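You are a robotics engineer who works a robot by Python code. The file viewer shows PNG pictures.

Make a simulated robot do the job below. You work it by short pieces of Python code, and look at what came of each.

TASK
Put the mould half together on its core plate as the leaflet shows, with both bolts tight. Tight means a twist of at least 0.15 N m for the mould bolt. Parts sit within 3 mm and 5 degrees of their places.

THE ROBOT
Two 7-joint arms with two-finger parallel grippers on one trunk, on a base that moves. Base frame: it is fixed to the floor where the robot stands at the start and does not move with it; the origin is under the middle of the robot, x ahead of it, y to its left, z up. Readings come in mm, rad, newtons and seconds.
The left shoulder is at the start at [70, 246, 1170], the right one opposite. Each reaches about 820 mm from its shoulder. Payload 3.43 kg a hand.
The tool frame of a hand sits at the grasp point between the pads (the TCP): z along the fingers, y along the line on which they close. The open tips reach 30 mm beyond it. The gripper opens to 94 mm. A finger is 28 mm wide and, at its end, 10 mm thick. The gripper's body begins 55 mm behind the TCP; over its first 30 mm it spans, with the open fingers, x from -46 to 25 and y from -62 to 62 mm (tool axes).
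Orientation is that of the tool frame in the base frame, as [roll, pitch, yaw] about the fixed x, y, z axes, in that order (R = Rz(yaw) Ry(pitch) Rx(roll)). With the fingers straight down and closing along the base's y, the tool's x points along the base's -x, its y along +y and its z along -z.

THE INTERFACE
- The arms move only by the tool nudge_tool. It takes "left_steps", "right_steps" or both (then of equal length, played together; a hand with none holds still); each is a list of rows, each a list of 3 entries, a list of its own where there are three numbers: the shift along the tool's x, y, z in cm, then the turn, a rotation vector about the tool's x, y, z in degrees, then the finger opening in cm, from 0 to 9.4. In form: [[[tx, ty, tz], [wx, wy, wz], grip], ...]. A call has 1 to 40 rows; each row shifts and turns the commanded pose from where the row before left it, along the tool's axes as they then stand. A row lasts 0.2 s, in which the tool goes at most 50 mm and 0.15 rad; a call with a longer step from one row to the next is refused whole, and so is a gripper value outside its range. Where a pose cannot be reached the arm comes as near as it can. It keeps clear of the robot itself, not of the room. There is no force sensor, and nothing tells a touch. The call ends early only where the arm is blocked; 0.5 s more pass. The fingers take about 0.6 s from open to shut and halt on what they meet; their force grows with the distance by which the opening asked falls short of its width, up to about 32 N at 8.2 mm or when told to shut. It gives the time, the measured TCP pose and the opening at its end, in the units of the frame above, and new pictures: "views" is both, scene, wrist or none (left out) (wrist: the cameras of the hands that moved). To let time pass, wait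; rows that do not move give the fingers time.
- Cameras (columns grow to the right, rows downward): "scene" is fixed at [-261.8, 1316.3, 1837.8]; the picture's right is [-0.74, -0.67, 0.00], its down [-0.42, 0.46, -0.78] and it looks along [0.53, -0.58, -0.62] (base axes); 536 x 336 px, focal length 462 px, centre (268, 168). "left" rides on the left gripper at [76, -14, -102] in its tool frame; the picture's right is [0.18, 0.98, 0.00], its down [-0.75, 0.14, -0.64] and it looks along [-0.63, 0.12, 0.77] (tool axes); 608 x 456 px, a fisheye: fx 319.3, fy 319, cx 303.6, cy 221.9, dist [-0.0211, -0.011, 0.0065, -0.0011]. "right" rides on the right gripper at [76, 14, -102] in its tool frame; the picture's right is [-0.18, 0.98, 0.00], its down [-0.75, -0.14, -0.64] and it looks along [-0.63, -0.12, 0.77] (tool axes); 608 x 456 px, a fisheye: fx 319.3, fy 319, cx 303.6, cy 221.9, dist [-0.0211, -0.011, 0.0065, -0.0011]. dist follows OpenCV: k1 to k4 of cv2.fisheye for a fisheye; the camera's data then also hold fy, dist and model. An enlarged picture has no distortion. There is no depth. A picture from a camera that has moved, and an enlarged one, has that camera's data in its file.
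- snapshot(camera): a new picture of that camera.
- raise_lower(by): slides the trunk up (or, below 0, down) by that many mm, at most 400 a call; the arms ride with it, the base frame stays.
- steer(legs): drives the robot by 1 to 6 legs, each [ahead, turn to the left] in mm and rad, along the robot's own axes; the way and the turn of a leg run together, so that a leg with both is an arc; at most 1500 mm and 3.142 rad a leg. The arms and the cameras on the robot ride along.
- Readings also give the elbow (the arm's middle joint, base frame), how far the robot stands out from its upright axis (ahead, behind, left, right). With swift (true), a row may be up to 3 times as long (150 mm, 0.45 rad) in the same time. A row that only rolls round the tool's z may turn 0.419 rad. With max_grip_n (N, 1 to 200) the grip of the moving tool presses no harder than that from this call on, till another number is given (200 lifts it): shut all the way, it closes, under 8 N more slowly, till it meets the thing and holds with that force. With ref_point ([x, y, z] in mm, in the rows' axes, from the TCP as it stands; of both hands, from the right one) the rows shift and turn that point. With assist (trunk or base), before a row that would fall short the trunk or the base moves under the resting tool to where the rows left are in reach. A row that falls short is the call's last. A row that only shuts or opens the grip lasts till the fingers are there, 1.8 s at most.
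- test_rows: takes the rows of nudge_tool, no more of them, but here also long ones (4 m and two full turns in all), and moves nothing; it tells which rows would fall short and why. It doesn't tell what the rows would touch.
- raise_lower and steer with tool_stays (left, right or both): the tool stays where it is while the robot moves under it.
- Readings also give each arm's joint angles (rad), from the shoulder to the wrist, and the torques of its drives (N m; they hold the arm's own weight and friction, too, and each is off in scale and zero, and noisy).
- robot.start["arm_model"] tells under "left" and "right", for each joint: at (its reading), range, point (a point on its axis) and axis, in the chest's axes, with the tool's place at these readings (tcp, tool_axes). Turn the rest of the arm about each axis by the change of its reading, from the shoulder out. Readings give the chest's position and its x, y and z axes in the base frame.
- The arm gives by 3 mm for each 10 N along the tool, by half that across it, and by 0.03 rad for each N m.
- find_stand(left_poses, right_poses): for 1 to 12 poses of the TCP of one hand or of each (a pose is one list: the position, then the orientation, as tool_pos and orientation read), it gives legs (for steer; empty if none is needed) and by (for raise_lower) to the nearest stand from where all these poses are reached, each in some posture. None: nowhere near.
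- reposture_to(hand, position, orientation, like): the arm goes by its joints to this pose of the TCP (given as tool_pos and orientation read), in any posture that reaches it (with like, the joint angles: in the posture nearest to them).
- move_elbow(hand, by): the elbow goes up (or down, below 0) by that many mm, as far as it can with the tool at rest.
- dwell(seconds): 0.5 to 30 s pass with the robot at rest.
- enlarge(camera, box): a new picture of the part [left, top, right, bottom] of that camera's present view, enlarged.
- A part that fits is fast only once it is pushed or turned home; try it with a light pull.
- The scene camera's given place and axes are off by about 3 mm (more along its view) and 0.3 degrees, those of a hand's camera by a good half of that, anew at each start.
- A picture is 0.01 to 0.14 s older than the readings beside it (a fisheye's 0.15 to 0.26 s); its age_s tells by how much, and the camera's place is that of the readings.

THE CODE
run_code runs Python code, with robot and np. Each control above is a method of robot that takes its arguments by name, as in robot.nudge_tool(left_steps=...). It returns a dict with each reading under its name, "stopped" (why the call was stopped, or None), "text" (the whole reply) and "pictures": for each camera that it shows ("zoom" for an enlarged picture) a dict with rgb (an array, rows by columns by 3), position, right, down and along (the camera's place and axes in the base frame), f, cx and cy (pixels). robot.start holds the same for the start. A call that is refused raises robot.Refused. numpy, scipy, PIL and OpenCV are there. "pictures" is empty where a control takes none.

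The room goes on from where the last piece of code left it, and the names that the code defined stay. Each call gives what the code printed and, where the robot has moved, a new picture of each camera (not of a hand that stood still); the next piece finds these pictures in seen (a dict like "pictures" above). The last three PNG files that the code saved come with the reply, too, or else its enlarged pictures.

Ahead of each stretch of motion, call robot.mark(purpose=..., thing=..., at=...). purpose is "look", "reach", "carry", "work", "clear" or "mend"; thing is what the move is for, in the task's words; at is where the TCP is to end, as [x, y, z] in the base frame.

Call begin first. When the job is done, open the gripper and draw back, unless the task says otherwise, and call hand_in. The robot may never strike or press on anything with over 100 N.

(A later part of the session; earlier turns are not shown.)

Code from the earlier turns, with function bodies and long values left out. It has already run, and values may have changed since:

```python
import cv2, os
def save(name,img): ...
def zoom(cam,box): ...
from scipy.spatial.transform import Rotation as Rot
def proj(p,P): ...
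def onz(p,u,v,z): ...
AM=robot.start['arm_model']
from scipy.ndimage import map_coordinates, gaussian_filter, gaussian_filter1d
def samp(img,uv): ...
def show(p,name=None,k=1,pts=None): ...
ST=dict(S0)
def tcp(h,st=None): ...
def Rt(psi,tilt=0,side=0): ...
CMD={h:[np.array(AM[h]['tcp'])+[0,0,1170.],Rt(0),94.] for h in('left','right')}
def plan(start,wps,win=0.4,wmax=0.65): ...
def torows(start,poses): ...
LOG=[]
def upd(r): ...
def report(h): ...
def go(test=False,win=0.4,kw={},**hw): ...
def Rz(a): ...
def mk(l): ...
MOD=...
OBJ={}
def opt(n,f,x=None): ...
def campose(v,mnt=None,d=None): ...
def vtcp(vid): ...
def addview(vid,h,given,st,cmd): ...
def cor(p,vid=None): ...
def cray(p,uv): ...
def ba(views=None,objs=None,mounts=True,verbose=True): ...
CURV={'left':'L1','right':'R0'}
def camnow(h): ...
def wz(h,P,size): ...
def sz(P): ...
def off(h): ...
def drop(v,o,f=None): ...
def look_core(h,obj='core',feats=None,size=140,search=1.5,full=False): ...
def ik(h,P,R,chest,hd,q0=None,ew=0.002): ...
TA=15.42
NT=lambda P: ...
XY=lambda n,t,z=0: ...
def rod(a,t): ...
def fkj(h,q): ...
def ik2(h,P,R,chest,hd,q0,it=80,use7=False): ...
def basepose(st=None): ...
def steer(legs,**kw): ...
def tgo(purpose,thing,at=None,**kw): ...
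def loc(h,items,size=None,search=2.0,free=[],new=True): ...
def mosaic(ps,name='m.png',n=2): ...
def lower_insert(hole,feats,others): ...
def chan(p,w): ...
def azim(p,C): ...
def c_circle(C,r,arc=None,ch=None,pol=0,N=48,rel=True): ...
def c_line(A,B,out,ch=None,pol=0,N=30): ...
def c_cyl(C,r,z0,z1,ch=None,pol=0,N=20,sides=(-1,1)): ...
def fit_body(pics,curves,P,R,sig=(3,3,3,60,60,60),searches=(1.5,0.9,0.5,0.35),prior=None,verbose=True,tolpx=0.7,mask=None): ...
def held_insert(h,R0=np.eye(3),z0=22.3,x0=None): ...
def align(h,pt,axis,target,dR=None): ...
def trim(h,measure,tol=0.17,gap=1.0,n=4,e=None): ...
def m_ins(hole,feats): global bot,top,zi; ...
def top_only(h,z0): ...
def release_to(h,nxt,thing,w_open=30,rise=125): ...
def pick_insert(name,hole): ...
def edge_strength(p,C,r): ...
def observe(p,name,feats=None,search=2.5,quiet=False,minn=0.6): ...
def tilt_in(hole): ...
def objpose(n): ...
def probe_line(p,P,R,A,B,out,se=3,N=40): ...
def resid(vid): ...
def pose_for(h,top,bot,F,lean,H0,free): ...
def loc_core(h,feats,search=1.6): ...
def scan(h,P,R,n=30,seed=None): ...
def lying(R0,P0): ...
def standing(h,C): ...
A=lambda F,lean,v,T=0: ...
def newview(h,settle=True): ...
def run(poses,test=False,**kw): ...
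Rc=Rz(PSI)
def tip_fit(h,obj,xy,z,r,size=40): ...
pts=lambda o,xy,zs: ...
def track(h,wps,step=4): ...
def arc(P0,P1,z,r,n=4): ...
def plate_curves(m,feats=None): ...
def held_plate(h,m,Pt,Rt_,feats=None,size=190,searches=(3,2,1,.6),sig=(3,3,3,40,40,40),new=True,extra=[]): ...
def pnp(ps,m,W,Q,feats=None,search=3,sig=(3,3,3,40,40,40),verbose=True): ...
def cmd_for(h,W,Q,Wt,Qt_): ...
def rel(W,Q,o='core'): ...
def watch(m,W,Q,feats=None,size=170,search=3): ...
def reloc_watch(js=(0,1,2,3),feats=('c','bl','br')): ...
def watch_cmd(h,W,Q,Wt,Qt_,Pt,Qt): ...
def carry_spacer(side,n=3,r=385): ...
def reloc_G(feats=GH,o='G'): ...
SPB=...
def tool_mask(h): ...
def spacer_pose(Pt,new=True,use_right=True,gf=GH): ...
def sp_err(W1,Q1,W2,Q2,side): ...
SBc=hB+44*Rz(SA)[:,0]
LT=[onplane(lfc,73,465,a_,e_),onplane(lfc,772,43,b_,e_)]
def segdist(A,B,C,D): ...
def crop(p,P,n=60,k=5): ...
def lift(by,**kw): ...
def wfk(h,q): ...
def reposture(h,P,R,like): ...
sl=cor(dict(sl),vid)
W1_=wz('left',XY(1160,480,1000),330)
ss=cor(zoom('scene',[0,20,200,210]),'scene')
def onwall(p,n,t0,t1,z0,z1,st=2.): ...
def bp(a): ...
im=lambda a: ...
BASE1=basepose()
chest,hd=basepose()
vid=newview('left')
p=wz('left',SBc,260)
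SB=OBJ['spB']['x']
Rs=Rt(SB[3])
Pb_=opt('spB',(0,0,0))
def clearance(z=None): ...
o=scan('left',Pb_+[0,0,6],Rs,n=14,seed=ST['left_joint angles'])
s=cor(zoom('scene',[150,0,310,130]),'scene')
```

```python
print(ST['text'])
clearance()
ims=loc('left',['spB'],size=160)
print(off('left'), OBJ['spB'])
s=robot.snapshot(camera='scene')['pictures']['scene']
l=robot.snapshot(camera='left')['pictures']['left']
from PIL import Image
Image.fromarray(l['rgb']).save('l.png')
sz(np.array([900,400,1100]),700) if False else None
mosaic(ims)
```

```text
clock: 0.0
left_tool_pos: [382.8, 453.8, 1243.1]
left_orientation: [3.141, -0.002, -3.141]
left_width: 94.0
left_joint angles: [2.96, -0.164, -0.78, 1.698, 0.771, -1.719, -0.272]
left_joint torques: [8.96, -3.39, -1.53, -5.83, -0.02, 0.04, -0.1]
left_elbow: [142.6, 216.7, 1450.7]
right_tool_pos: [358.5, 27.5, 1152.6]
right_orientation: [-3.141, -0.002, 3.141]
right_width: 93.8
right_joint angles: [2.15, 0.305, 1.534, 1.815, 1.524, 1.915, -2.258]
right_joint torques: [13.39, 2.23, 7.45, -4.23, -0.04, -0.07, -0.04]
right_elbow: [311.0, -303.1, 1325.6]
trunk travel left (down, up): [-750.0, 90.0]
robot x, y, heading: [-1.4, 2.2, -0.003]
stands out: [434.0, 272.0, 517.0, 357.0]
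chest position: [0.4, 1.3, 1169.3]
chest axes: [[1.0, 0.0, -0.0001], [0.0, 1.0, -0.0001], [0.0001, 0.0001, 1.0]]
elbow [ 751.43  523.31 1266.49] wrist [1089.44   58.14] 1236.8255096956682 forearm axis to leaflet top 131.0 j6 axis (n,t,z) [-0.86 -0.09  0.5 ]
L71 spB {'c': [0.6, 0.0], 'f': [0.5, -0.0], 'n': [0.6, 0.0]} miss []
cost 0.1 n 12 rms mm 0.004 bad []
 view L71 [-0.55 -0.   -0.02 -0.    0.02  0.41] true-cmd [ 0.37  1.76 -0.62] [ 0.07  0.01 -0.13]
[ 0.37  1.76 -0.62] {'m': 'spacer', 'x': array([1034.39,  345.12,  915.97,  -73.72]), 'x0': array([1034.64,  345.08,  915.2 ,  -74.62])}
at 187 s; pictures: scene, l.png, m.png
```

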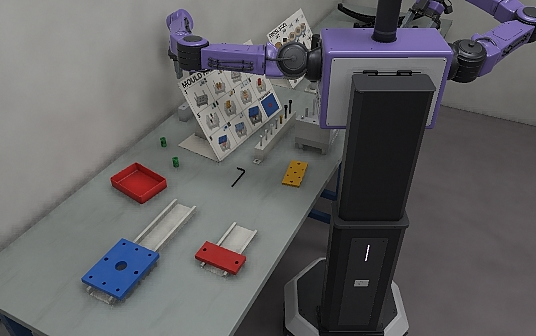

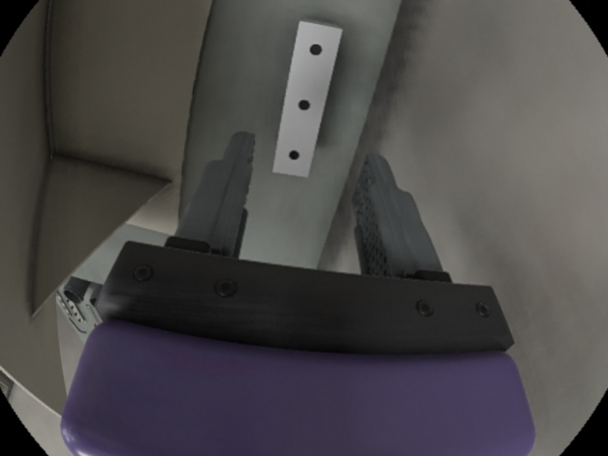

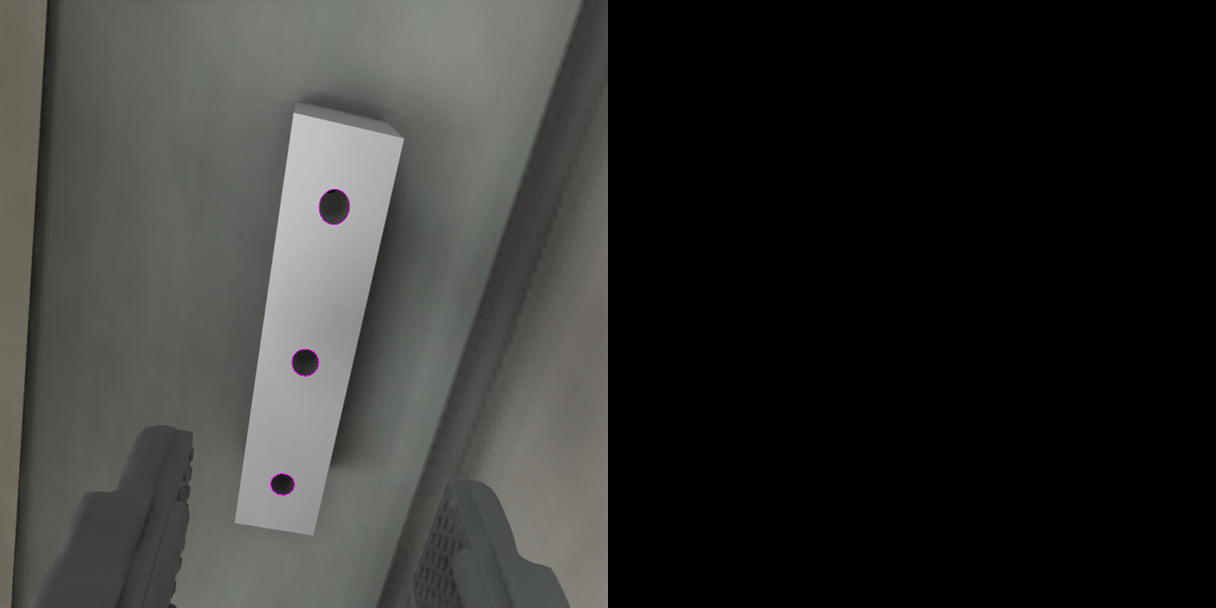

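```python
Pg=np.array([1034.39,345.12,924.0])-np.array([0.4,1.6,-0.6])
robot.mark(purpose='reach',thing='spacer block',at=[float(x) for x in Pg])
r=robot.move_elbow(hand='left',by=95); upd(r); ST['_moved']=True; print(r['stopped']); report('left'); clearance()
track('left',[(Pg,None,None,80)],step=2)
print(go(test=True,left=[(Pg,None,None,80)])['text'])
```

```text
None
left tcp [1035.2  346.7 1044.3] cmd [1034.39  345.12 1045.  ] d [ 0.81  1.58 -0.7 ] drot [ 0.17  0.02 -0.17] w 51.2 
  q [2.789, 1.147, -0.187, 1.36, -0.632, -1.363, -0.358] elbow [756.1, 487.8, 1355.7] tq [9.51, -13.05, 6.18, -2.97, 0.05, 0.1, -0.14] chest [283.6, 245.2, 1258.1] t 188.7
elbow [ 755.08  485.46 1356.33] wrist [1089.36   57.64] 1234.767591747132 forearm axis to leaflet top 163.0 j6 axis (n,t,z) [-0.81 -0.31  0.5 ]
0 [1034.  345. 1041.] [ 2.75  1.08 -0.23  1.36 -0.55 -1.29 -0.42] 0.0 [ 756.  473. 1369.] 523
2 [1034.  345. 1015.] [ 2.62  1.01 -0.27  1.35 -0.45 -1.15 -0.53] 0.0 [ 764.  450. 1373.] 525
4 [1034.  344.  985.] [ 2.49  0.98 -0.25  1.33 -0.4  -1.05 -0.61] 0.0 [ 772.  434. 1365.] 529
6 [1034.  344.  954.] [ 2.36  0.98 -0.2   1.29 -0.37 -0.98 -0.66] 0.0 [ 781.  423. 1350.] 534
8 [1034.  344.  929.] [ 2.25  0.99 -0.15  1.26 -0.35 -0.93 -0.69] 0.0 [ 787.  416. 1334.] 541
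9 [1034.  344.  925.] [ 2.23  0.98 -0.14  1.25 -0.34 -0.92 -0.7 ] 0.0 [ 788.  414. 1332.] 542
10 rows: every row is in reach
every row is in reach
at 189 s; pictures: scene
```

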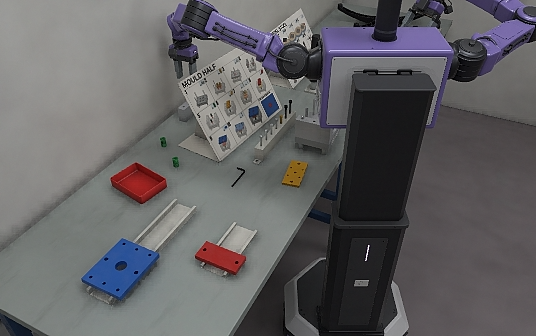

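```python
tgo(None,None,left=[(Pg+[0,0,36],None,None,80)])
clearance()
ims=loc('left',['spB'],size=160); print(off('left'))
mosaic(ims+[sz([1000,345,1100])])
```

```text
8 rows: every row is in reach
left tcp [1036.   346.1  960.7] cmd [1033.99  343.52  960.6 ] d [2.01 2.58 0.1 ] drot [ 0.14  0.14 -0.17] w 51.2 
  q [2.436, 1.192, -0.007, 1.297, -0.688, -1.157, -0.443] elbow [777.1, 469.9, 1320.2] tq [10.18, -10.98, 5.97, -2.84, 0.06, 0.13, -0.14] chest [283.9, 246.2, 1259.9] t 190.8
elbow [ 774.05  468.65 1321.48] wrist [1089.04   57.18] 1149.9452440164 forearm axis to leaflet top 105.0 j6 axis (n,t,z) [-0.78 -0.38  0.5 ]
L72 spB {'c': [0.5, 0.2], 'f': [0.6, 0.1], 'n': [0.5, 0.3]} miss []
cost 0.1 n 12 rms mm 0.002 bad []
 view L72 [-0.45 -0.41 -0.37  0.01  0.01  0.04] true-cmd [ 1.07  2.13 -0.34] [ 0.02  0.04 -0.15]
[ 1.07  2.13 -0.34]
at 191 s; pictures: scene, left, m.png
```

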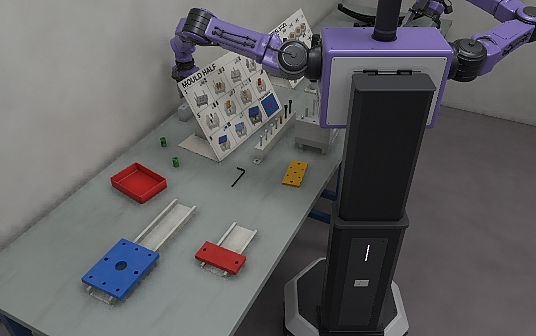

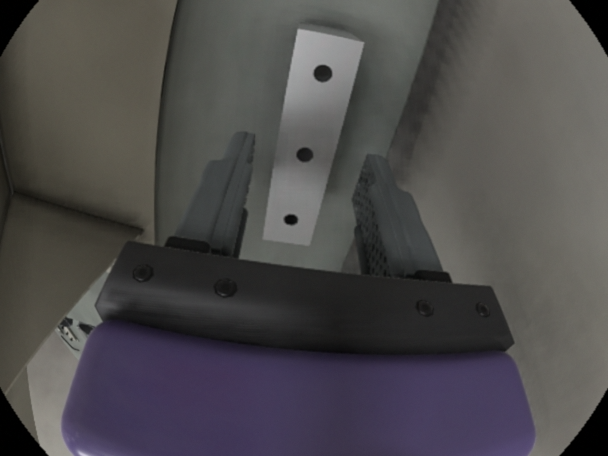

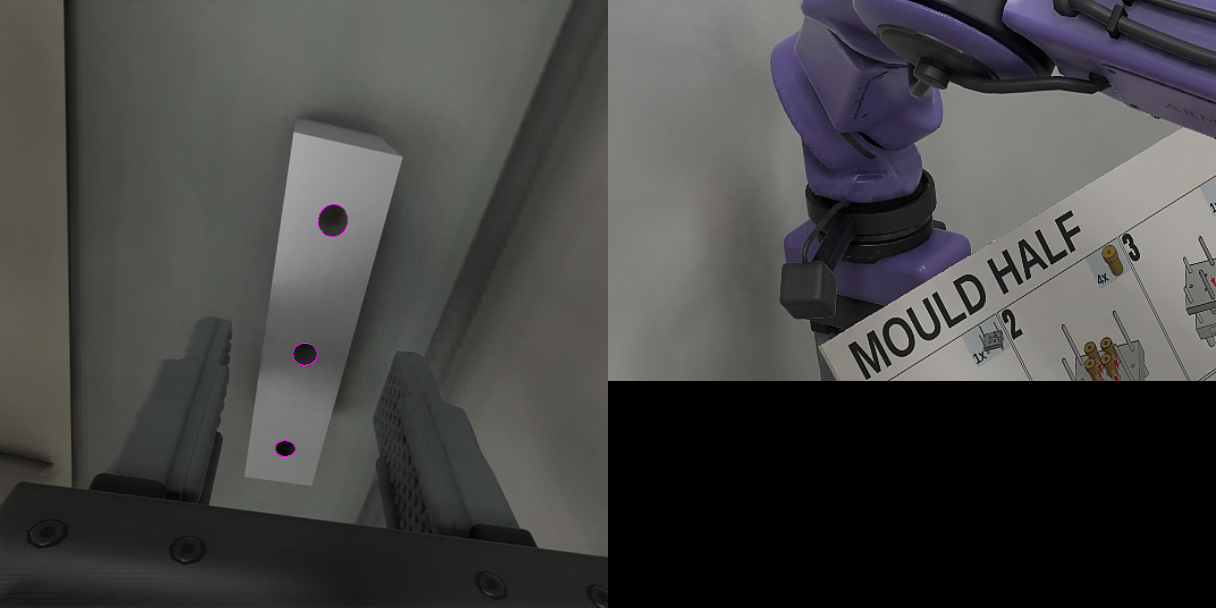

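```python
Pg=np.array([1034.39,345.12,924.0])-np.array([1.0,2.0,-0.3])
tgo(None,None,left=[(Pg,None,None,50),(None,None,None,50,0.4),(None,None,18,50,0.6),(None,None,None,50,0.5)])
clearance()
robot.mark(purpose='carry',thing='spacer block',at=[float(x) for x in opt('core',(0,-63,14.15+56.5+8))])
tgo(None,None,left=[(Pg+[0,0,8],None,None,30),(Pg+[0,0,100],None,None,100)])
clearance()
newview('left'); P,R=vtcp(CURV['left'])
Wg=P+R@np.array([0,0,8.]); Qg=R@Rt(180).T
pl=wz('left',Wg+Qg@[0,0,0],160); W1,Q1=fit_body([pl],SPB,Wg,Qg,sig=(3,1,3,30,30,30),searches=(3,2,1,.6,.4),mask=tool_mask('left')); print('in tool',R.T@(W1-P),np.degrees(Rot.from_matrix(Qg.T@Q1).as_rotvec()))
mosaic([pl])
```

```text
14 rows: every row is in reach
left tcp [1034.2  345.4  924.3] cmd [1033.39  343.12  924.3 ] d [0.81 2.28 0.  ] drot [ 0.06 -0.02 -0.11] w 29.7 
  q [2.241, 1.183, 0.101, 1.248, -0.679, -1.072, -0.49] elbow [783.2, 458.1, 1306.2] tq [11.13, -8.61, 5.29, -2.71, -0.01, 0.1, -0.1] chest [283.3, 246.2, 1257.6] t 194.6
elbow [ 782.05  456.45 1305.95] wrist [1088.44   56.09] 1115.4702155884129 forearm axis to leaflet top 84.0 j6 axis (n,t,z) [-0.76 -0.42  0.5 ]
8 rows: every row is in reach
left tcp [1035.1  343.7 1022.2] cmd [1033.39  343.12 1024.3 ] d [ 1.71  0.58 -2.1 ] drot [ 0.03  0.1  -0.11] w 29.7 
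  q [2.724, 1.169, -0.152, 1.358, -0.663, -1.318, -0.365] elbow [757.4, 485.6, 1349.3] tq [12.14, -14.7, 7.48, -3.51, 0.07, -0.05, -0.08] chest [283.9, 246.3, 1258.8] t 196.6
elbow [ 759.48  483.61 1347.2 ] wrist [1087.79   56.22] 1213.558124821239 forearm axis to leaflet top 147.0 j6 axis (n,t,z) [-0.8  -0.32  0.5 ]
fit n 151 inl 0.93 rms px 0.32 sd [ 0.06  0.05  0.14  3.94 15.28  1.33]
in tool [0.52 0.02 8.63] [-0.71  0.23  0.11]
at 197 s; pictures: scene, left, m.png
```

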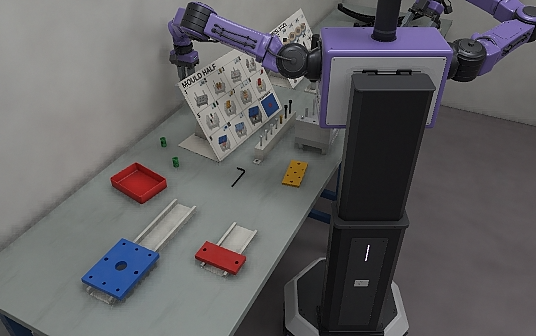

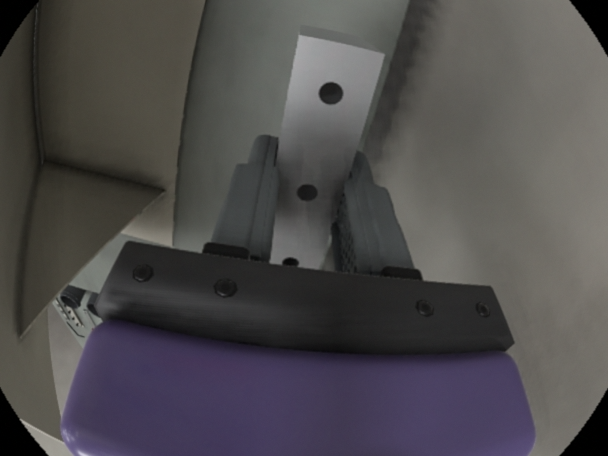

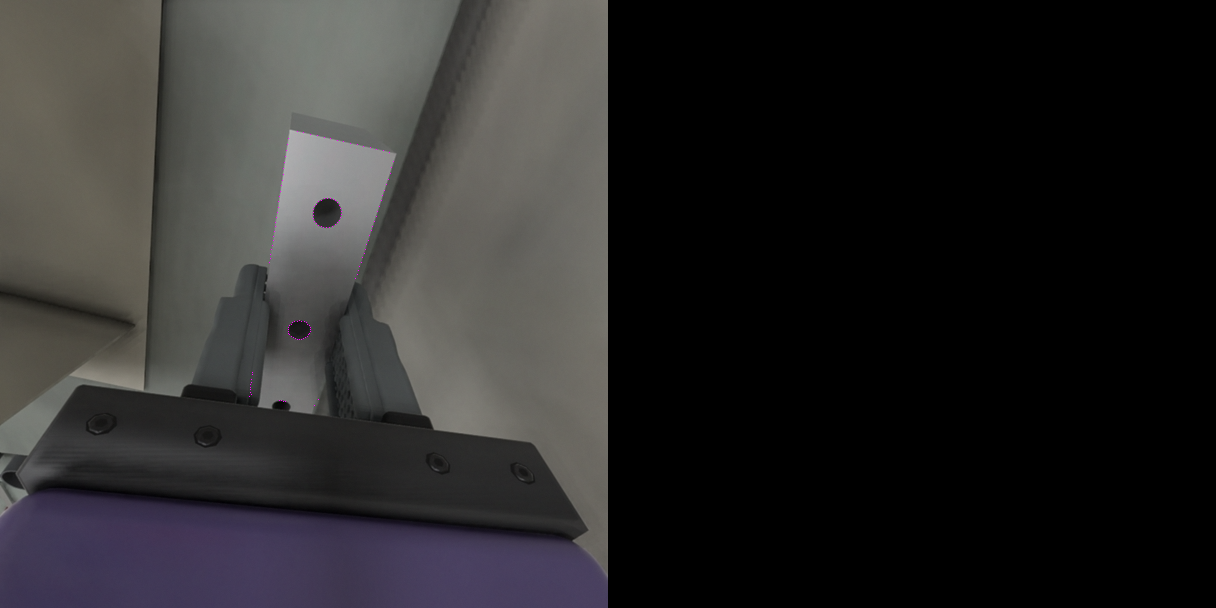

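```python
PtB=R.T@(W1-P)
def rob2w(x,y,z): 
    b=ST['robot x, y, heading']; return np.array([b[0],b[1],0])+Rz(np.degrees(b[2]))@np.array([x,y,z])
Pe=rob2w(480,400,1215); print(Pe,NT(Pe))
w=[(XY(1078,57,1120),None,None,130),(XY(1045,50,1217),None,None,130),(Pe,Rt(-73.7-35),None,160)]
track('left',w,step=2)
print(go(test=True,left=w)['text'])
for P_,R_,g_ in plan(CMD['left'],w):
    # block's lower corners against the leaflet's top edge
    d=min(segdist(P_+R_@np.array([-63,sy,65.]),P_+R_@np.array([63,sy,65.]),*LT) for sy in(-15,15)); print(NT(P_),P_[2].round(),round(d))
```

```text
[ 898.6   153.21 1215.  ] [906.99 -91.23]
0 [1033.  343. 1031.] [ 2.73  1.1  -0.21  1.37 -0.59 -1.27 -0.41] 0.0 [ 758.  474. 1363.] 522
2 [1028.  342. 1075.] [ 2.77  0.89 -0.37  1.4  -0.33 -1.24 -0.53] 0.0 [ 744.  447. 1410.] 516
4 [1021.  340. 1126.] [ 2.78  0.67 -0.52  1.42 -0.04 -1.26 -0.67] 0.0 [ 723.  410. 1453.] 512
6 [1007.  333. 1175.] [ 2.76  0.46 -0.65  1.45  0.25 -1.32 -0.8 ] 0.0 [ 696.  368. 1485.] 507
8 [ 989.  315. 1213.] [ 2.74  0.26 -0.75  1.49  0.5  -1.4  -0.91] 0.0 [ 669.  325. 1503.] 500
10 [ 960.  264. 1216.] [ 2.71  0.1  -0.72  1.59  0.63 -1.38 -1.07] 0.0 [ 641.  285. 1510.] 480
12 [ 929.  208. 1216.] [ 2.72 -0.02 -0.63  1.66  0.67 -1.37 -1.17] 0.0 [ 616.  261. 1514.] 466
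14 [ 903.  161. 1215.] [ 2.75 -0.06 -0.5   1.68  0.63 -1.35 -1.21] 0.0 [ 601.  256. 1517.] 461
15 [ 899.  153. 1215.] [ 2.76 -0.04 -0.46  1.69  0.6  -1.34 -1.2 ] 0.0 [ 601.  259. 1519.] 461
16 rows: every row is in reach
every row is in reach
[1086.76   56.07] 1031.0 193
[1084.93   56.26] 1050.0 177
[1082.41   56.53] 1075.0 156
[1079.75   56.75] 1101.0 137
[1075.03   56.24] 1126.0 119
[1067.69   54.81] 1150.0 102
[1059.43   53.06] 1175.0 88
[1050.82   50.77] 1198.0 80
[1037.21   40.96] 1213.0 74
[1017.3    21.65] 1217.0 64
[995.18  -0.98] 1216.0 42
[973.07 -23.61] 1216.0 29
[950.96 -46.23] 1216.0 29
[928.88 -68.83] 1215.0 28
[912.83 -85.25] 1215.0 28
[906.99 -91.23] 1215.0 28
at 197 s; pictures: scene
```

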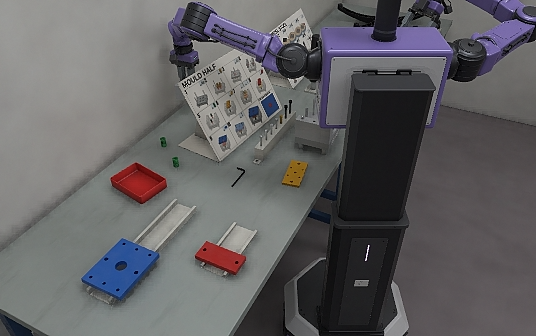

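```python
w=[(XY(1078,57,1120),None,None,130),(XY(1045,50,1219),None,None,130),(Pe+[0,0,4],Rt(-73.7+25),None,160)]
tgo(None,None,left=w)
r=steer([[-75,float(np.radians(35))]]); ST['_moved']=True; chest,hd=basepose(); print(chest,hd,BASE1)
```

```text
16 rows: every row is in reach
left tcp [ 901.6  156.3 1219.3] cmd [ 898.6   153.21 1219.  ] d [3.   3.09 0.3 ] drot [ 0.15  0.18 -0.15] w 18.1 
  q [2.78, -0.009, -0.44, 1.677, 0.557, -1.356, -0.115] elbow [601.9, 271.0, 1519.8] tq [12.4, -2.56, -0.7, -5.85, 0.06, -0.05, -0.12] chest [282.9, 246.5, 1259.8] t 200.7
None [218.1, 284.7, -0.235] [ 220.6  284.9 1259.2] -13.38586208908683
left tcp [ 779.2  562.6 1218.5] cmd [ 779.82  558.86 1218.4 ] d [-0.62  3.74  0.1 ] drot [-0.13  0.09 -0.26] w 18.1 
  q [2.782, -0.007, -0.44, 1.676, 0.555, -1.356, -0.117] elbow [468.8, 489.2, 1520.1] tq [12.64, -3.59, -0.66, -5.39, 0.01, 0.12, -0.1] chest [220.6, 284.9, 1259.2] t 203.2
right tcp [ 616.5  -30.6 1199.1] cmd [ 617.63  -31.75 1198.24] d [-1.13  1.15  0.86] drot [-0.21  0.11  0.07] w 91.8 
  q [1.824, 1.045, 1.531, 1.698, 1.616, 2.025, 1.079] elbow [338.9, -239.8, 1304.8] tq [14.87, -1.43, 8.68, -0.98, 0.44, 0.12, -0.02] chest [220.6, 284.9, 1259.2] t 203.2
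[ 220.6  284.9 1259.2] -13.38586208908683 (array([ 218.8,  284.1, 1258.8]), np.float64(-13.11486500206905))
at 203 s; pictures: scene, right, left
```

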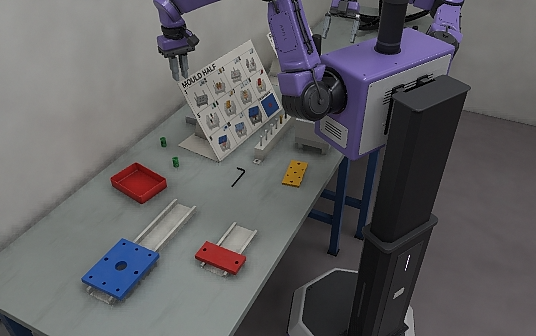

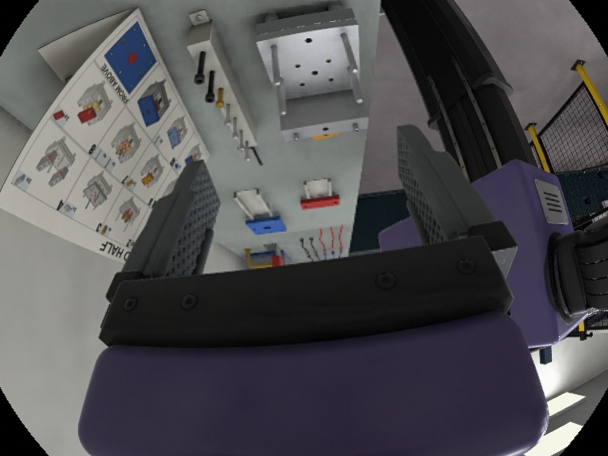

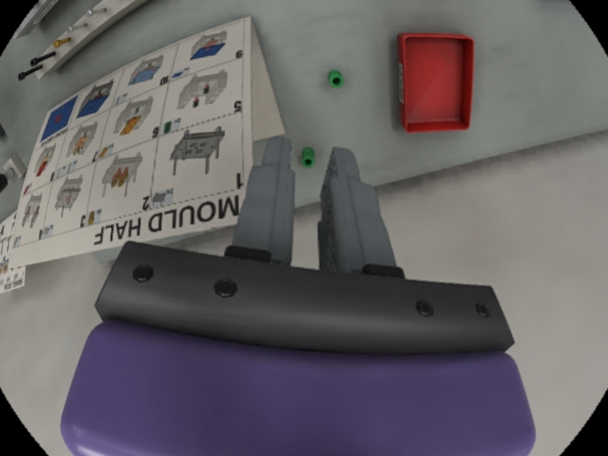

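```python
a=sz([1000,400,900]); b=sz([950,200,1000]); c=sz([800,300,900])
s=robot.snapshot(camera='scene')['pictures']['scene']
Image.fromarray(s['rgb']).resize((1608,1008),Image.LANCZOS).save('s.png')
newview('left'); d=wz('left',[1000,300,880],450)
mosaic([a,b,c,d])
for l in LOG[-6:]: print(l.get('clock'),l.get('left_width'),l.get('left_joint torques'))
```

```text
194.6 29.7 [11.13, -8.61, 5.29, -2.71, -0.01, 0.1, -0.1]
196.6 29.7 [12.14, -14.7, 7.48, -3.51, 0.07, -0.05, -0.08]
197.1 29.7 [11.88, -14.56, 7.64, -3.46, -0.03, 0.07, -0.1]
200.7 18.1 [12.4, -2.56, -0.7, -5.85, 0.06, -0.05, -0.12]
203.2 18.1 [12.64, -3.59, -0.66, -5.39, 0.01, 0.12, -0.1]
203.7 18.1 [12.81, -3.3, -0.86, -5.59, 0.01, 0.05, -0.11]
at 204 s; pictures: scene, s.png, m.png
```

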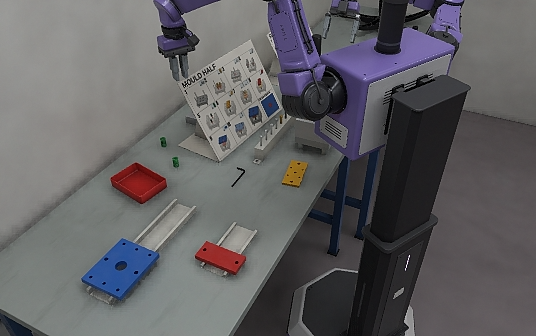

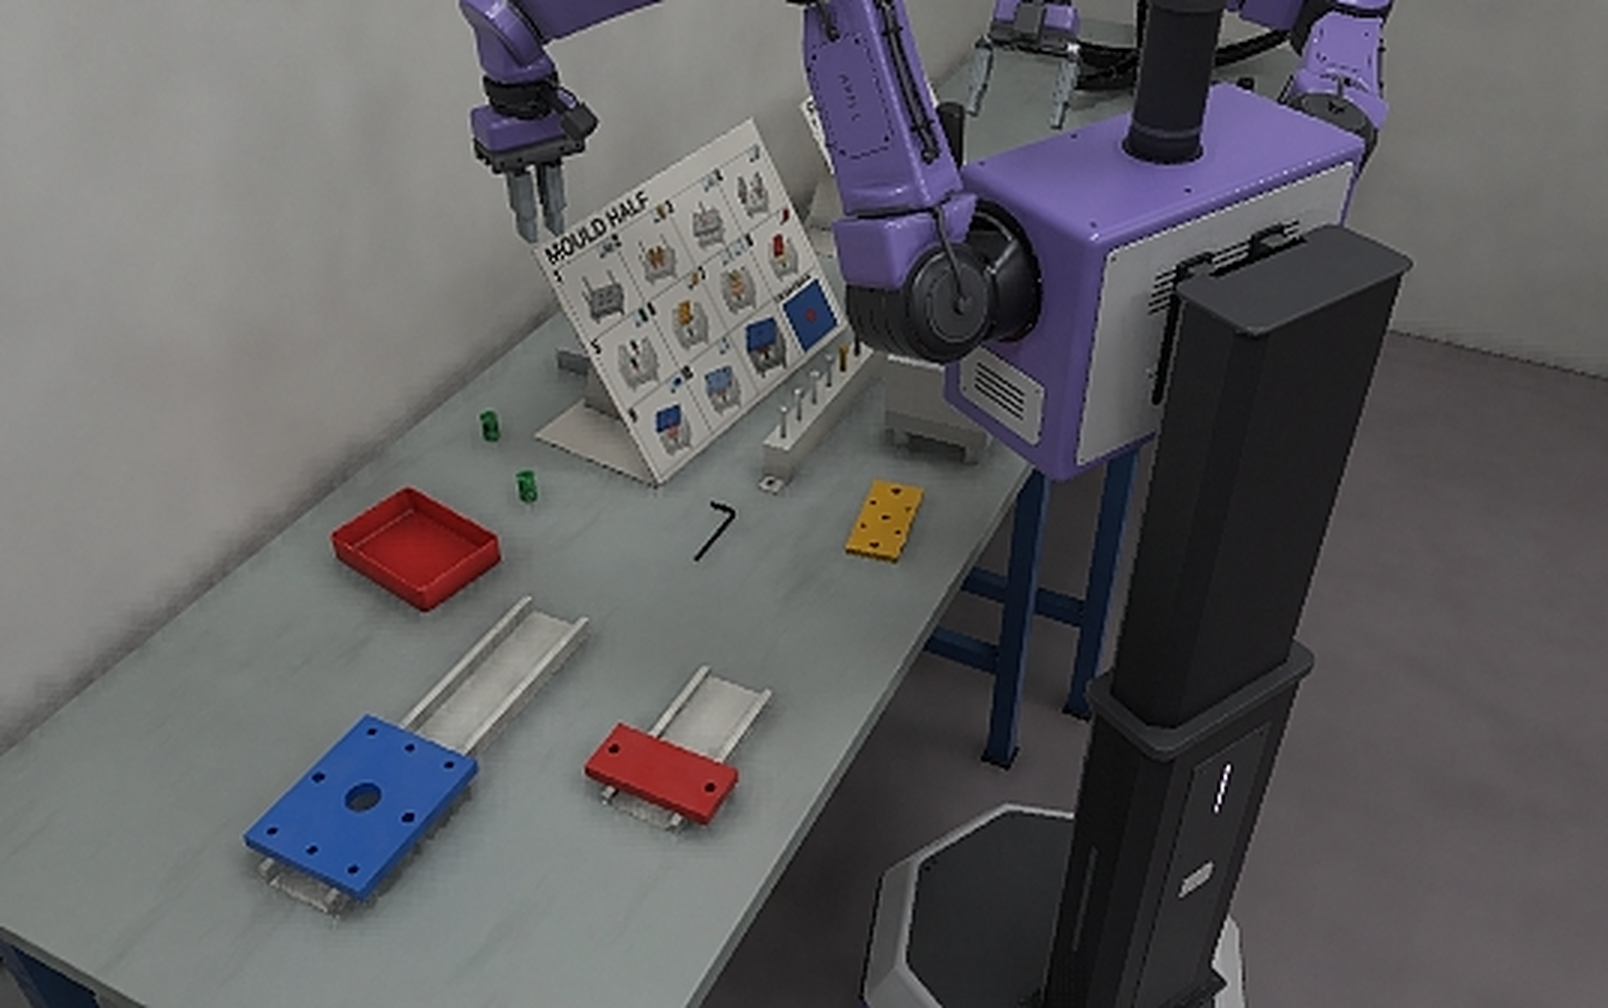

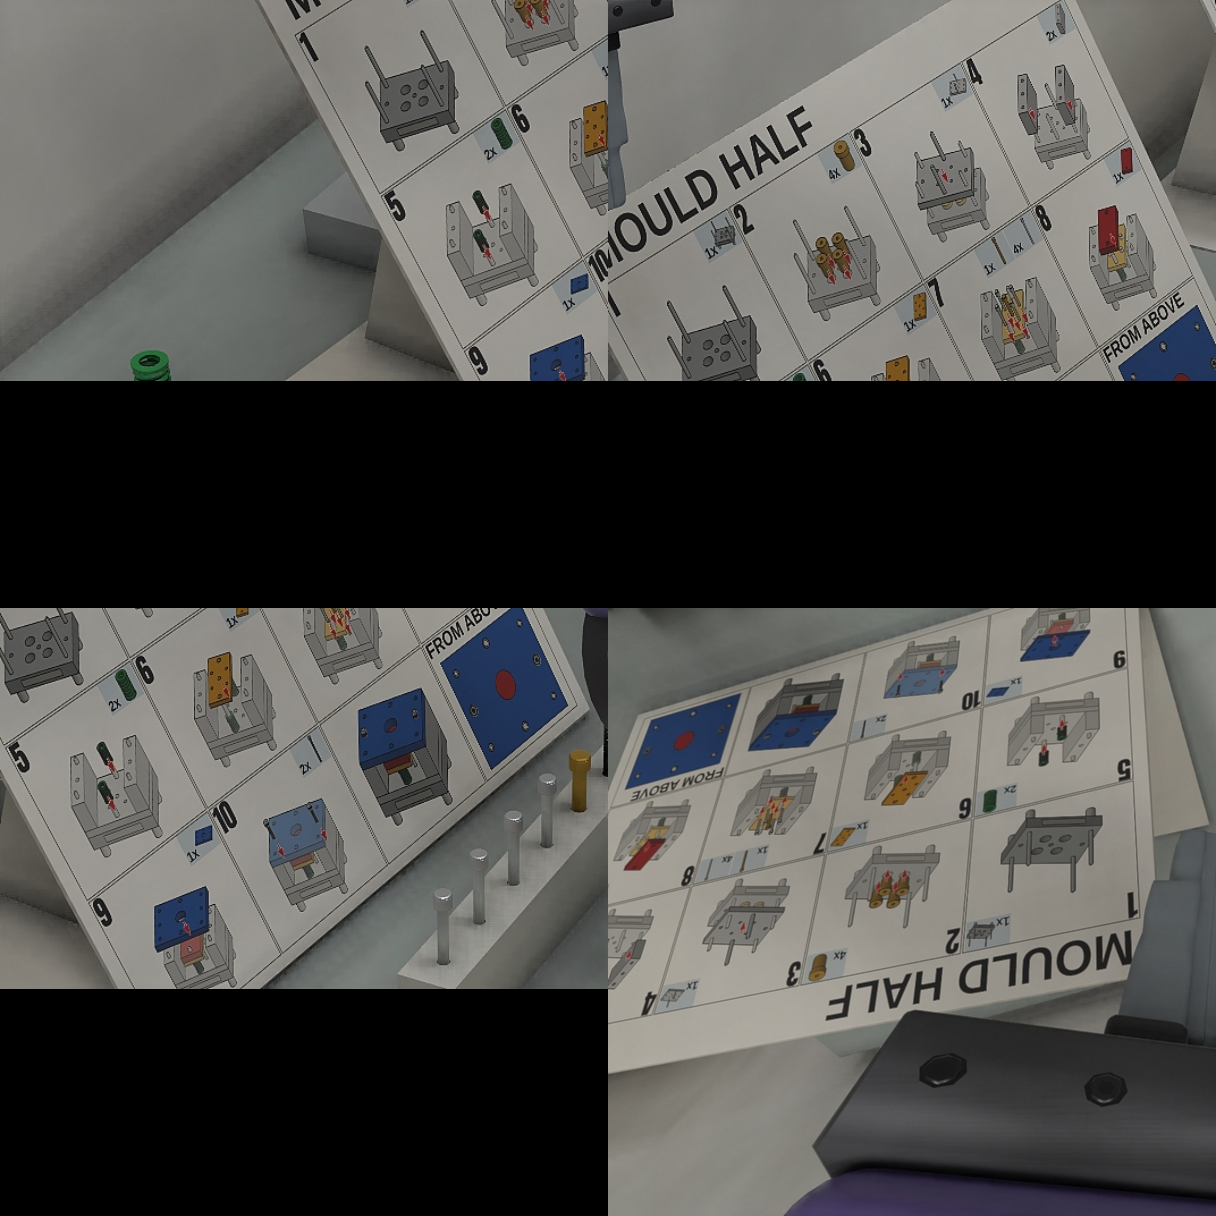

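```python
a=sz([1040,400,880]); 
print(LOG[-3]['text'] if 'text' in LOG[-3] else None)
print([ (l.get('clock'), 'max_grip' in l.get('text','')) for l in LOG if 'max_grip' in l.get('text','')][:10])
Image.fromarray(a['rgb']).resize((1216,762),Image.LANCZOS).save('a.png'); print(a['rgb'].shape)
```

```text
clock: 200.7
left_tool_pos: [901.6, 156.3, 1219.3]
left_orientation: [-3.141, -0.004, 2.289]
left_width: 18.1
left_joint angles: [2.78, -0.009, -0.44, 1.677, 0.557, -1.356, -0.115]
left_joint torques: [12.4, -2.56, -0.7, -5.85, 0.06, -0.05, -0.12]
left_elbow: [601.9, 271.0, 1519.8]
right_tool_pos: [428.9, -240.3, 1198.2]
right_orientation: [3.136, 0.573, -1.862]
right_width: 91.8
right_joint angles: [1.822, 1.045, 1.531, 1.696, 1.616, 2.025, 1.077]
right_joint torques: [14.53, -1.38, 8.69, -1.19, 0.47, 0.12, -0.04]
right_elbow: [82.3, -251.0, 1300.5]
left joints allow a turn about the tool's z of: [4.014, -2.269]
trunk travel left (down, up): [-839.0, 1.0]
robot x, y, heading: [281.1, 248.6, -0.848]
stands out: [566.0, 272.0, 455.0, 549.0]
chest position: [282.9, 246.5, 1259.8]
chest axes: [[0.6678, -0.7443, -0.0002], [0.7443, 0.6678, 0.0], [0.0001, -0.0002, 1.0]]
[]
(336, 536, 3)
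at 204 s; pictures: a.png
```

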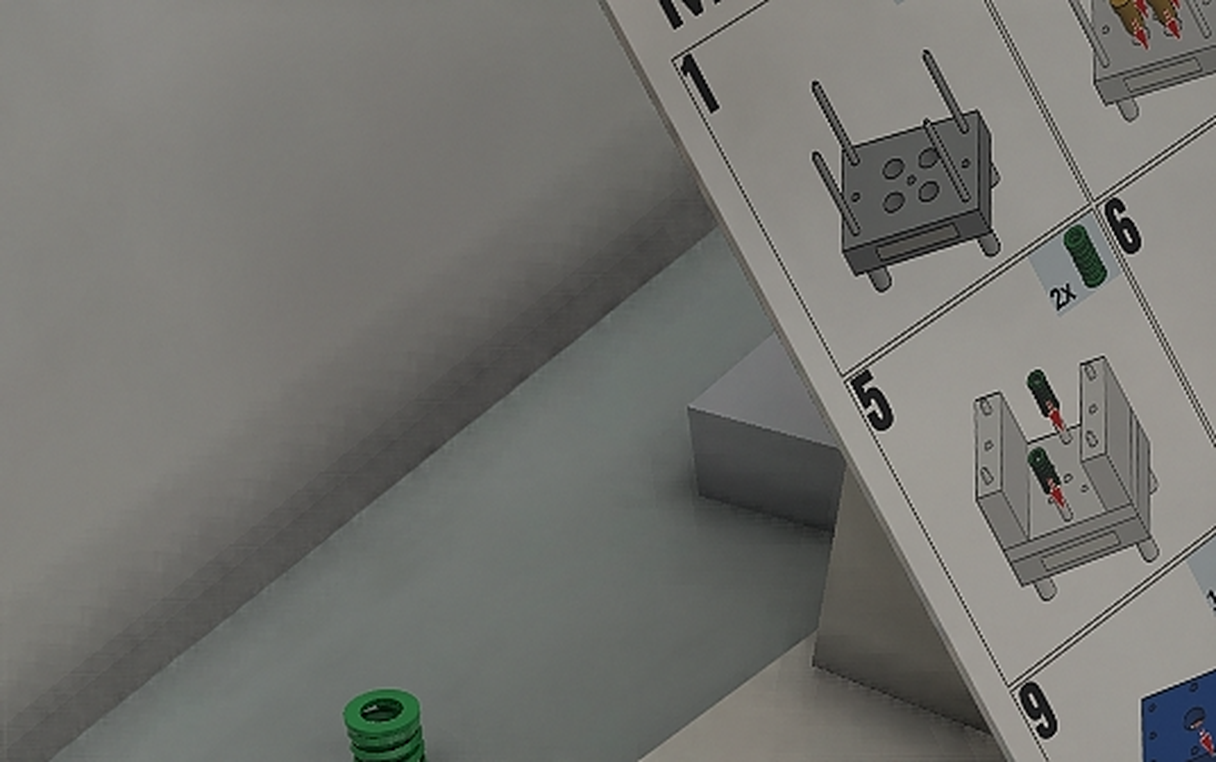

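```python
k=536/1216
for nm,(u,v),z in [('top corner',(688,405),888.5),('top along end',(838,449),888.5),('top along side',(775,333),888.5),('bottom corner',(699,493),858.5),('bottom along end',(834,529),858.5),('table back',(400,473),858.5),('leaflet base back',(730,693),860.5),('strut corner',(814,664),861),('strut base',(985,730),861)]:
    P=onz(a,u*k,v*k,z); print(nm,P.round(1),NT(P))
for z in (885,888.5,892,900,915): print(z,NT(onz(a,688*k,405*k,z)))
ps=plan([np.array([1033.39,343.12,1024.3]),Rt(-73.7),18],w); print([p[2] for p in ps]); print(torows([np.array([1033.39,343.12,1024.3]),Rt(-73.7),18],ps))
```

```text
top corner [1001.4  401.3  888.5] [1072.03  120.56]
top along end [951.9 388.1 888.5] [1020.85  121.04]
top along side [1013.   359.1  888.5] [1072.01   76.78]
bottom corner [1002.   401.   858.5] [1072.58  120.13]
bottom along end [958.8 387.5 858.5] [1027.3   118.65]
table back [1074.5  451.9  858.5] [1155.97  149.89]
leaflet base back [914.9 462.8 860.5] [1005.04  202.83]
strut corner [908.  438.5 861. ] [991.87 181.31]
strut base [849.1 428.4 861. ] [932.45 187.17]
885 [1075.61  116.07]
888.5 [1072.03  120.56]
892 [1068.44  125.06]
900 [1060.25  135.34]
915 [1044.88  154.6 ]
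[18.0, 18.0, 18.0, 18.0, 18.0, 18.0, 18.0, 18.0, 18.0, 18.0, 18.0, 18.0, 18.0, 18.0, 18.0, 18]
[[[0.008170730365061506, -0.06702414131147462, -0.6818351466984267], [0.0, 0.0, 2.519206660722999e-14], 1.8], [[0.022445171850501586, -0.18411675611032888, -1.8730157963351985], [0.0, 0.0, 0.0], 1.8], [[0.030768875465621348, -0.2523957302546292, -2.567616330428882], [0.0, 0.0, 0.0], 1.8], [[0.02559198591740735, -0.26800514494680694, -2.5665207272101727], [0.0, 0.0, 0.0], 1.8], [[-0.04436279762496799, -0.4747398942947506, -2.520599507013344], [0.0, 0.0, 0.0], 1.8], [[-0.13142726439552443, -0.7320382490813457, -2.4634467813892797], [0.0, 0.0, 0.0], 1.8], [[-0.16030783642378416, -0.8173879209258269, -2.4444883765402436], [0.0, 0.0, 0.0], 1.8], [[-0.2030806937088112, -0.8469938250811582, -2.394185970834451], [0.0, 0.0, -0.08280379179796639], 1.8], [[-0.9274125849530293, -1.3510440138056103, -1.5400507308517948], [0.0, 0.0, -1.488679690079337], 1.8], [[-1.8274258507952077, -2.060843738575128, -0.41824063269818906], [0.0, 0.0, -3.3356952061992553], 1.8], [[-2.0376931186847242, -2.439361240661989, -2.2737367544323207e-14], [0.0, 0.0, -4.024015557453245], 1.8], [[-1.8614884507808054, -2.576341836012653, 0.0], [0.0, 0.0, -4.024015557453234], 1.8], [[-1.6761056178939093, -2.700619644830335, 0.0], [0.0, 0.0, -4.024015557453198], 1.8], [[-1.48111981135984, -2.809042693692983, 0.0], [0.0, 0.0, -4.02038688168916], 1.8], [[-0.9341158590585451, -2.11983941884079, 0.0], [0.0, 0.0, -2.9328945400537867], 1.8], [[-0.3001170316348093, -0.7880746539214923, 0.0], [0.0, 0.0, -1.0674932178208556], 1.8]]
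at 204 s; pictures: none, as the robot has not moved
```

```python
print(AM['left']['range'] if 'range' in AM['left'] else AM['left'].keys())
q=np.array(ST['left_joint angles']); P,R,pts=wfk('left',q); print(pts.round(),np.linalg.norm(np.diff(pts,axis=0),axis=1).round(),np.linalg.norm(P-pts[5]))
print(LT,NT(LT[0]),NT(LT[1]))
c0,h0=chest.copy(),hd
Pf=XY(1043.8,57.5,898.5); Rf=Rt(TA-90)
res=[]
for bn in (337,370,400):
  for bt in (160,220,300):
    for h_ in (-30,-48,-65):
        chest=XY(bn,bt,1258); hd=h_
        out=scan('left',Pf,Rf,n=14,seed=[2.24,1.0,-0.1,1.25,-0.4,-0.9,-0.6])
        if not out: continue
        cl=[(segdist(wfk('left',q)[2][3],wfk('left',q)[2][5],*LT),q,e) for q,e in out if e[2]>1200]
        if not cl: continue
        b=max(cl,key=lambda a:a[0]); print(bn,bt,h_,round(b[0]),b[1].round(2),NT(b[2]).round(),b[2][2].round())
chest,hd=c0,h0
```

```text
[[-1.15192, 2.96706], [-0.40143, 2.56563], [-2.56563, 2.56563], [0.03491, 2.51327], [-2.86234, 2.86234], [-2.86234, 2.86234], [-3.00197, 3.00197]]
[[ 330.  441. 1259.]
 [ 346.  508. 1259.]
 [ 375.  500. 1341.]
 [ 472.  489. 1521.]
 [ 579.  511. 1503.]
 [ 780.  563. 1410.]
 [ 780.  563. 1355.]] [ 69.  87. 205. 111. 227.  55.] 190.00012912467125
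[array([ 866.32,  512.75, 1120.77]), array([ 934.17,   99.03, 1122.32])] [971.47 263.94] [ 926.88 -152.92]
337 160 -30 43 [ 1.89  0.51  0.13  1.13 -0.17 -0.9  -0.69] [836. 200.] 1310.0
337 160 -48 56 [ 2.25  0.89 -0.27  1.44 -0.3  -0.71 -0.76] [863. 171.] 1347.0
337 160 -65 59 [ 2.74  1.05 -0.98  1.55 -0.1  -0.6  -1.08] [862. 114.] 1365.0
337 220 -30 35 [ 1.76  0.4   0.24  0.92 -0.13 -1.03 -0.59] [827. 227.] 1281.0
337 220 -48 53 [ 2.1   0.79 -0.11  1.32 -0.23 -0.78 -0.68] [859. 193.] 1334.0
337 220 -65 57 [ 2.57  1.04 -0.74  1.48 -0.16 -0.66 -0.89] [862. 148.] 1356.0
337 300 -48 44 [ 1.9   0.7   0.12  1.08 -0.21 -0.94 -0.53] [852. 233.] 1301.0
337 300 -65 53 [ 2.32  1.02 -0.4   1.33 -0.22 -0.77 -0.68] [861. 194.] 1335.0
370 160 -30 53 [ 1.97  0.56  0.17  1.32 -0.38 -0.82 -0.55] [869. 216.] 1327.0
370 160 -48 64 [ 2.34  0.86 -0.32  1.6  -0.41 -0.62 -0.68] [891. 174.] 1364.0
370 160 -65 66 [ 2.79  1.   -1.02  1.7  -0.18 -0.5  -1.04] [888. 115.] 1380.0
370 220 -30 47 [ 1.86  0.43  0.24  1.13 -0.27 -0.92 -0.51] [860. 235.] 1307.0
370 220 -48 61 [ 2.19  0.78 -0.15  1.48 -0.34 -0.69 -0.6 ] [888. 196.] 1351.0
370 220 -65 65 [ 2.66  1.   -0.79  1.63 -0.29 -0.57 -0.81] [890. 152.] 1371.0
370 300 -30 29 [ 1.67  0.22  0.25  0.74 -0.02 -1.12 -0.47] [834. 258.] 1257.0
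370 300 -48 55 [ 1.98  0.74  0.14  1.26 -0.4  -0.87 -0.39] [887. 246.] 1318.0
370 300 -65 62 [ 2.48  1.05 -0.44  1.48 -0.47 -0.73 -0.49] [896. 214.] 1346.0
400 160 -30 61 [ 2.03  0.56  0.16  1.46 -0.48 -0.75 -0.46] [896. 221.] 1342.0
400 160 -48 70 [ 2.39  0.83 -0.35  1.72 -0.5  -0.54 -0.59] [915. 174.] 1376.0
400 160 -65 72 [ 2.79  0.94 -1.02  1.82 -0.2  -0.41 -1.04] [911. 108.] 1393.0
400 220 -30 56 [ 1.92  0.45  0.27  1.29 -0.41 -0.85 -0.4 ] [890. 243.] 1322.0
400 220 -48 68 [ 2.27  0.88 -0.09  1.61 -0.66 -0.7  -0.34] [923. 225.] 1353.0
400 220 -65 71 [ 2.7   0.96 -0.81  1.76 -0.38 -0.49 -0.73] [914. 152.] 1383.0
400 300 -30 43 [ 1.75  0.29  0.39  0.96 -0.3  -1.04 -0.33] [873. 274.] 1280.0
400 300 -48 63 [ 2.04  0.77  0.16  1.4  -0.56 -0.83 -0.26] [919. 256.] 1328.0
400 300 -65 69 [ 2.59  1.07 -0.48  1.61 -0.66 -0.7  -0.32] [926. 228.] 1353.0
at 204 s; pictures: none, as the robot has not moved
```

```python
for k,o in OBJ.items(): print(k,o['m'],o['x'].round(1),NT(o['x']).round())
pp=robot.start['pictures']; print(pp.keys())
Image.fromarray(pp['right']['rgb']).resize((1216,912),Image.LANCZOS).save('r0.png')
Image.fromarray(pp['scene']['rgb']).resize((1608,1008),Image.LANCZOS).save('s0.png')
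# level hand pointing along +core y
def Rlev(sx):
    z=Rc[:,1]; x=sx*Rc[:,0]; return np.stack([x,np.cross(z,x),z],1)
Pins=opt('core',(0,-68,14.15+12+28.25))
for sx in (1,-1):
    out=scan('right',Pins,Rlev(sx),n=25)
    print('right',sx); 
    for q,e in out[::3]: print('  ',q.round(2),e.round())
c0,h0=chest.copy(),hd
chest=np.array([283,246,1258.]); hd=-48.1
for sx in (1,-1):
    out=scan('left',Pins,Rlev(sx),n=25,seed=[2.5,0.3,-0.4,1.5,0,-2.0,0])
    print('left P2',sx); 
    for q,e in out[::3]: print('  ',q.round(2),e.round())
chest,hd=c0,h0
```

```text
Traceback (most recent call last):
  File "code114", line 1, in <module>
    for k,o in OBJ.items(): print(k,o['m'],o['x'].round(1),NT(o['x']).round())
                                                           ~~^^^^^^^^
  File "code23", line 14, in <lambda>
    TA=15.42; NT=lambda P:(Rz(-TA)@np.array(P,float))[:2]; XY=lambda n,t,z=0:Rz(TA)@np.array([n,t,z],float)
                           ~~~~~~~^~~~~~~~~~~~~~~~~~
ValueError: matmul: Input operand 1 has a mismatch in its core dimension 0, with gufunc signature (n?,k),(k,m?)->(n?,m?) (size 4 is different from 3)
at 204 s; pictures: none, as the robot has not moved
```

```python
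for k,o in OBJ.items(): print(k,o['m'],o['x'].round(1),NT(o['x'][:3]).round())
pp=robot.start['pictures']; print(pp.keys())
Image.fromarray(pp['right']['rgb']).resize((1216,912),Image.LANCZOS).save('r0.png')
Image.fromarray(pp['scene']['rgb']).resize((1608,1008),Image.LANCZOS).save('s0.png')
# level hand pointing along +core y
def Rlev(sx):
    z=Rc[:,1]; x=sx*Rc[:,0]; return np.stack([x,np.cross(z,x),z],1)
Pins=opt('core',(0,-68,14.15+12+28.25))
for sx in (1,-1):
    out=scan('right',Pins,Rlev(sx),n=25)
    print('right',sx); 
    for q,e in out[::3]: print('  ',q.round(2),e.round())
c0,h0=chest.copy(),hd
chest=np.array([283,246,1258.]); hd=-48.1
for sx in (1,-1):
    out=scan('left',Pins,Rlev(sx),n=25,seed=[2.5,0.3,-0.4,1.5,0,-2.0,0])
    print('left P2',sx); 
    for q,e in out[::3]: print('  ',q.round(2),e.round())
chest,hd=c0,h0
```

```text
core core [539.1 160.9 914.   18.3] [563.  12.]
yellow yellow [479.8 365.5 868.1 -64.9] [560. 225.]
grey grey [604.8 799.8 893.1  15.4] [796. 610.]
blue blue [551.7 992.7 893.1  15.4] [796. 810.]
red red [388.9 792.4 885.2  15.4] [586. 660.]
spA spacer [721.5 620.9 915.5 -74.6] [861. 407.]
insL insert [419.8 487.9 892.1   0. ] [534. 359.]
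insA insert [546.7   3.5 892.1   0. ] [ 528. -142.]
insB insert [622.5 -16.1 892.1   0. ] [ 596. -181.]
insC insert [747.1 -17.8 891.6   0. ] [ 715. -216.]
spr1 point [812.6 603.  892.2   0. ] [944. 365.]
spr2 point [937.9 557.7 892.2   0. ] [1052.  288.]
i0 insert [552.7 186.2 922.2   0. ] [582.  33.]
i1 insert [565.5 148.7 921.4   0. ] [585.  -7.]
j0 insert [552.7 186.6 922.2   0. ] [582.  33.]
j1 insert [565.6 148.7 922.2   0. ] [585.  -7.]
j2 insert [525.9 135.1 922.2   0. ] [543. -10.]
j3 insert [513.2 173.6 922.2   0. ] [541.  31.]
G grey [539.1 160.9 928.1  18.3] [563.  12.]
SA spacer [519.3 220.5 984.6  18.3] [559.  74.]
spB spacer [1034.4  345.1  916.   -73.7] [1089.   58.]
dict_keys(['scene', 'right', 'left'])
right 1
   [ 0.55  0.77  2.13  1.5   1.92  1.83 -0.85] [ 317. -181. 1076.]
   [ 0.84  0.85  1.72  1.5   2.22  1.7  -0.95] [ 344. -200. 1120.]
   [ 0.91  0.85  1.62  1.5   2.29  1.68 -0.98] [ 351. -203. 1130.]
   [ 1.02  0.85  1.46  1.5   2.39  1.66 -1.04] [ 362. -205. 1145.]
   [ 1.15  0.83  1.29  1.5   2.5   1.64 -1.1 ] [ 375. -205. 1163.]
   [ 1.2   0.82  1.22  1.5   2.55  1.63 -1.13] [ 381. -205. 1171.]
   [ 1.25  0.81  1.15  1.5   2.6   1.63 -1.16] [ 386. -204. 1178.]
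   [ 1.32  0.78  1.05  1.5   2.66  1.63 -1.21] [ 395. -201. 1189.]
right -1
   [0.37 0.65 2.42 1.5  1.65 1.98 2.33] [ 300. -152. 1042.]
   [0.9  0.85 1.64 1.5  2.28 1.69 2.16] [ 349. -202. 1128.]
   [1.01 0.85 1.49 1.5  2.37 1.66 2.11] [ 360. -205. 1143.]
   [1.05 0.85 1.43 1.5  2.41 1.65 2.09] [ 364. -205. 1149.]
   [1.17 0.83 1.26 1.5  2.52 1.63 2.03] [ 377. -205. 1167.]
   [1.24 0.81 1.16 1.5  2.59 1.63 1.98] [ 386. -204. 1177.]
   [1.38 0.75 0.96 1.5  2.73 1.63 1.88] [ 404. -198. 1199.]
   [1.47 0.69 0.8  1.5  2.84 1.64 1.8 ] [ 419. -189. 1216.]
left P2 1
   [ 1.54 -0.04  0.62  1.26  0.89 -2.81  0.17] [ 682.  124. 1224.]
   [ 1.56 -0.08  0.56  1.26  0.89 -2.77  0.08] [ 675.  118. 1231.]
   [ 1.61 -0.17  0.45  1.26  0.92 -2.69 -0.07] [ 656.  106. 1243.]
   [ 1.63 -0.2   0.4   1.26  0.94 -2.68 -0.12] [ 649.  101. 1247.]
   [ 1.63 -0.21  0.4   1.26  0.94 -2.68 -0.13] [ 648.  101. 1247.]
   [ 1.66 -0.28  0.31  1.26  0.99 -2.65 -0.22] [ 632.   93. 1253.]
   [ 1.67 -0.32  0.27  1.26  1.02 -2.64 -0.27] [ 623.   89. 1256.]
   [ 1.69 -0.4   0.17  1.26  1.1  -2.63 -0.36] [ 603.   82. 1260.]
left P2 -1
   [ 1.69 -0.4   0.17  1.26  1.1  -2.63  2.79] [ 603.   82. 1260.]
   [ 1.69 -0.4   0.17  1.26  1.1  -2.63  2.79] [ 603.   82. 1260.]
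   [ 1.69 -0.4   0.17  1.26  1.1  -2.63  2.79] [ 603.   82. 1260.]
   [ 1.69 -0.4   0.17  1.26  1.1  -2.63  2.79] [ 603.   82. 1260.]
   [ 1.69 -0.4   0.17  1.26  1.1  -2.63  2.79] [ 603.   82. 1260.]
   [ 1.69 -0.4   0.17  1.26  1.1  -2.63  2.79] [ 603.   82. 1260.]
   [ 1.69 -0.4   0.17  1.26  1.1  -2.63  2.79] [ 603.   82. 1260.]
   [ 1.69 -0.4   0.17  1.26  1.1  -2.63  2.79] [ 603.   82. 1260.]
at 204 s; pictures: r0.png, s0.png
```

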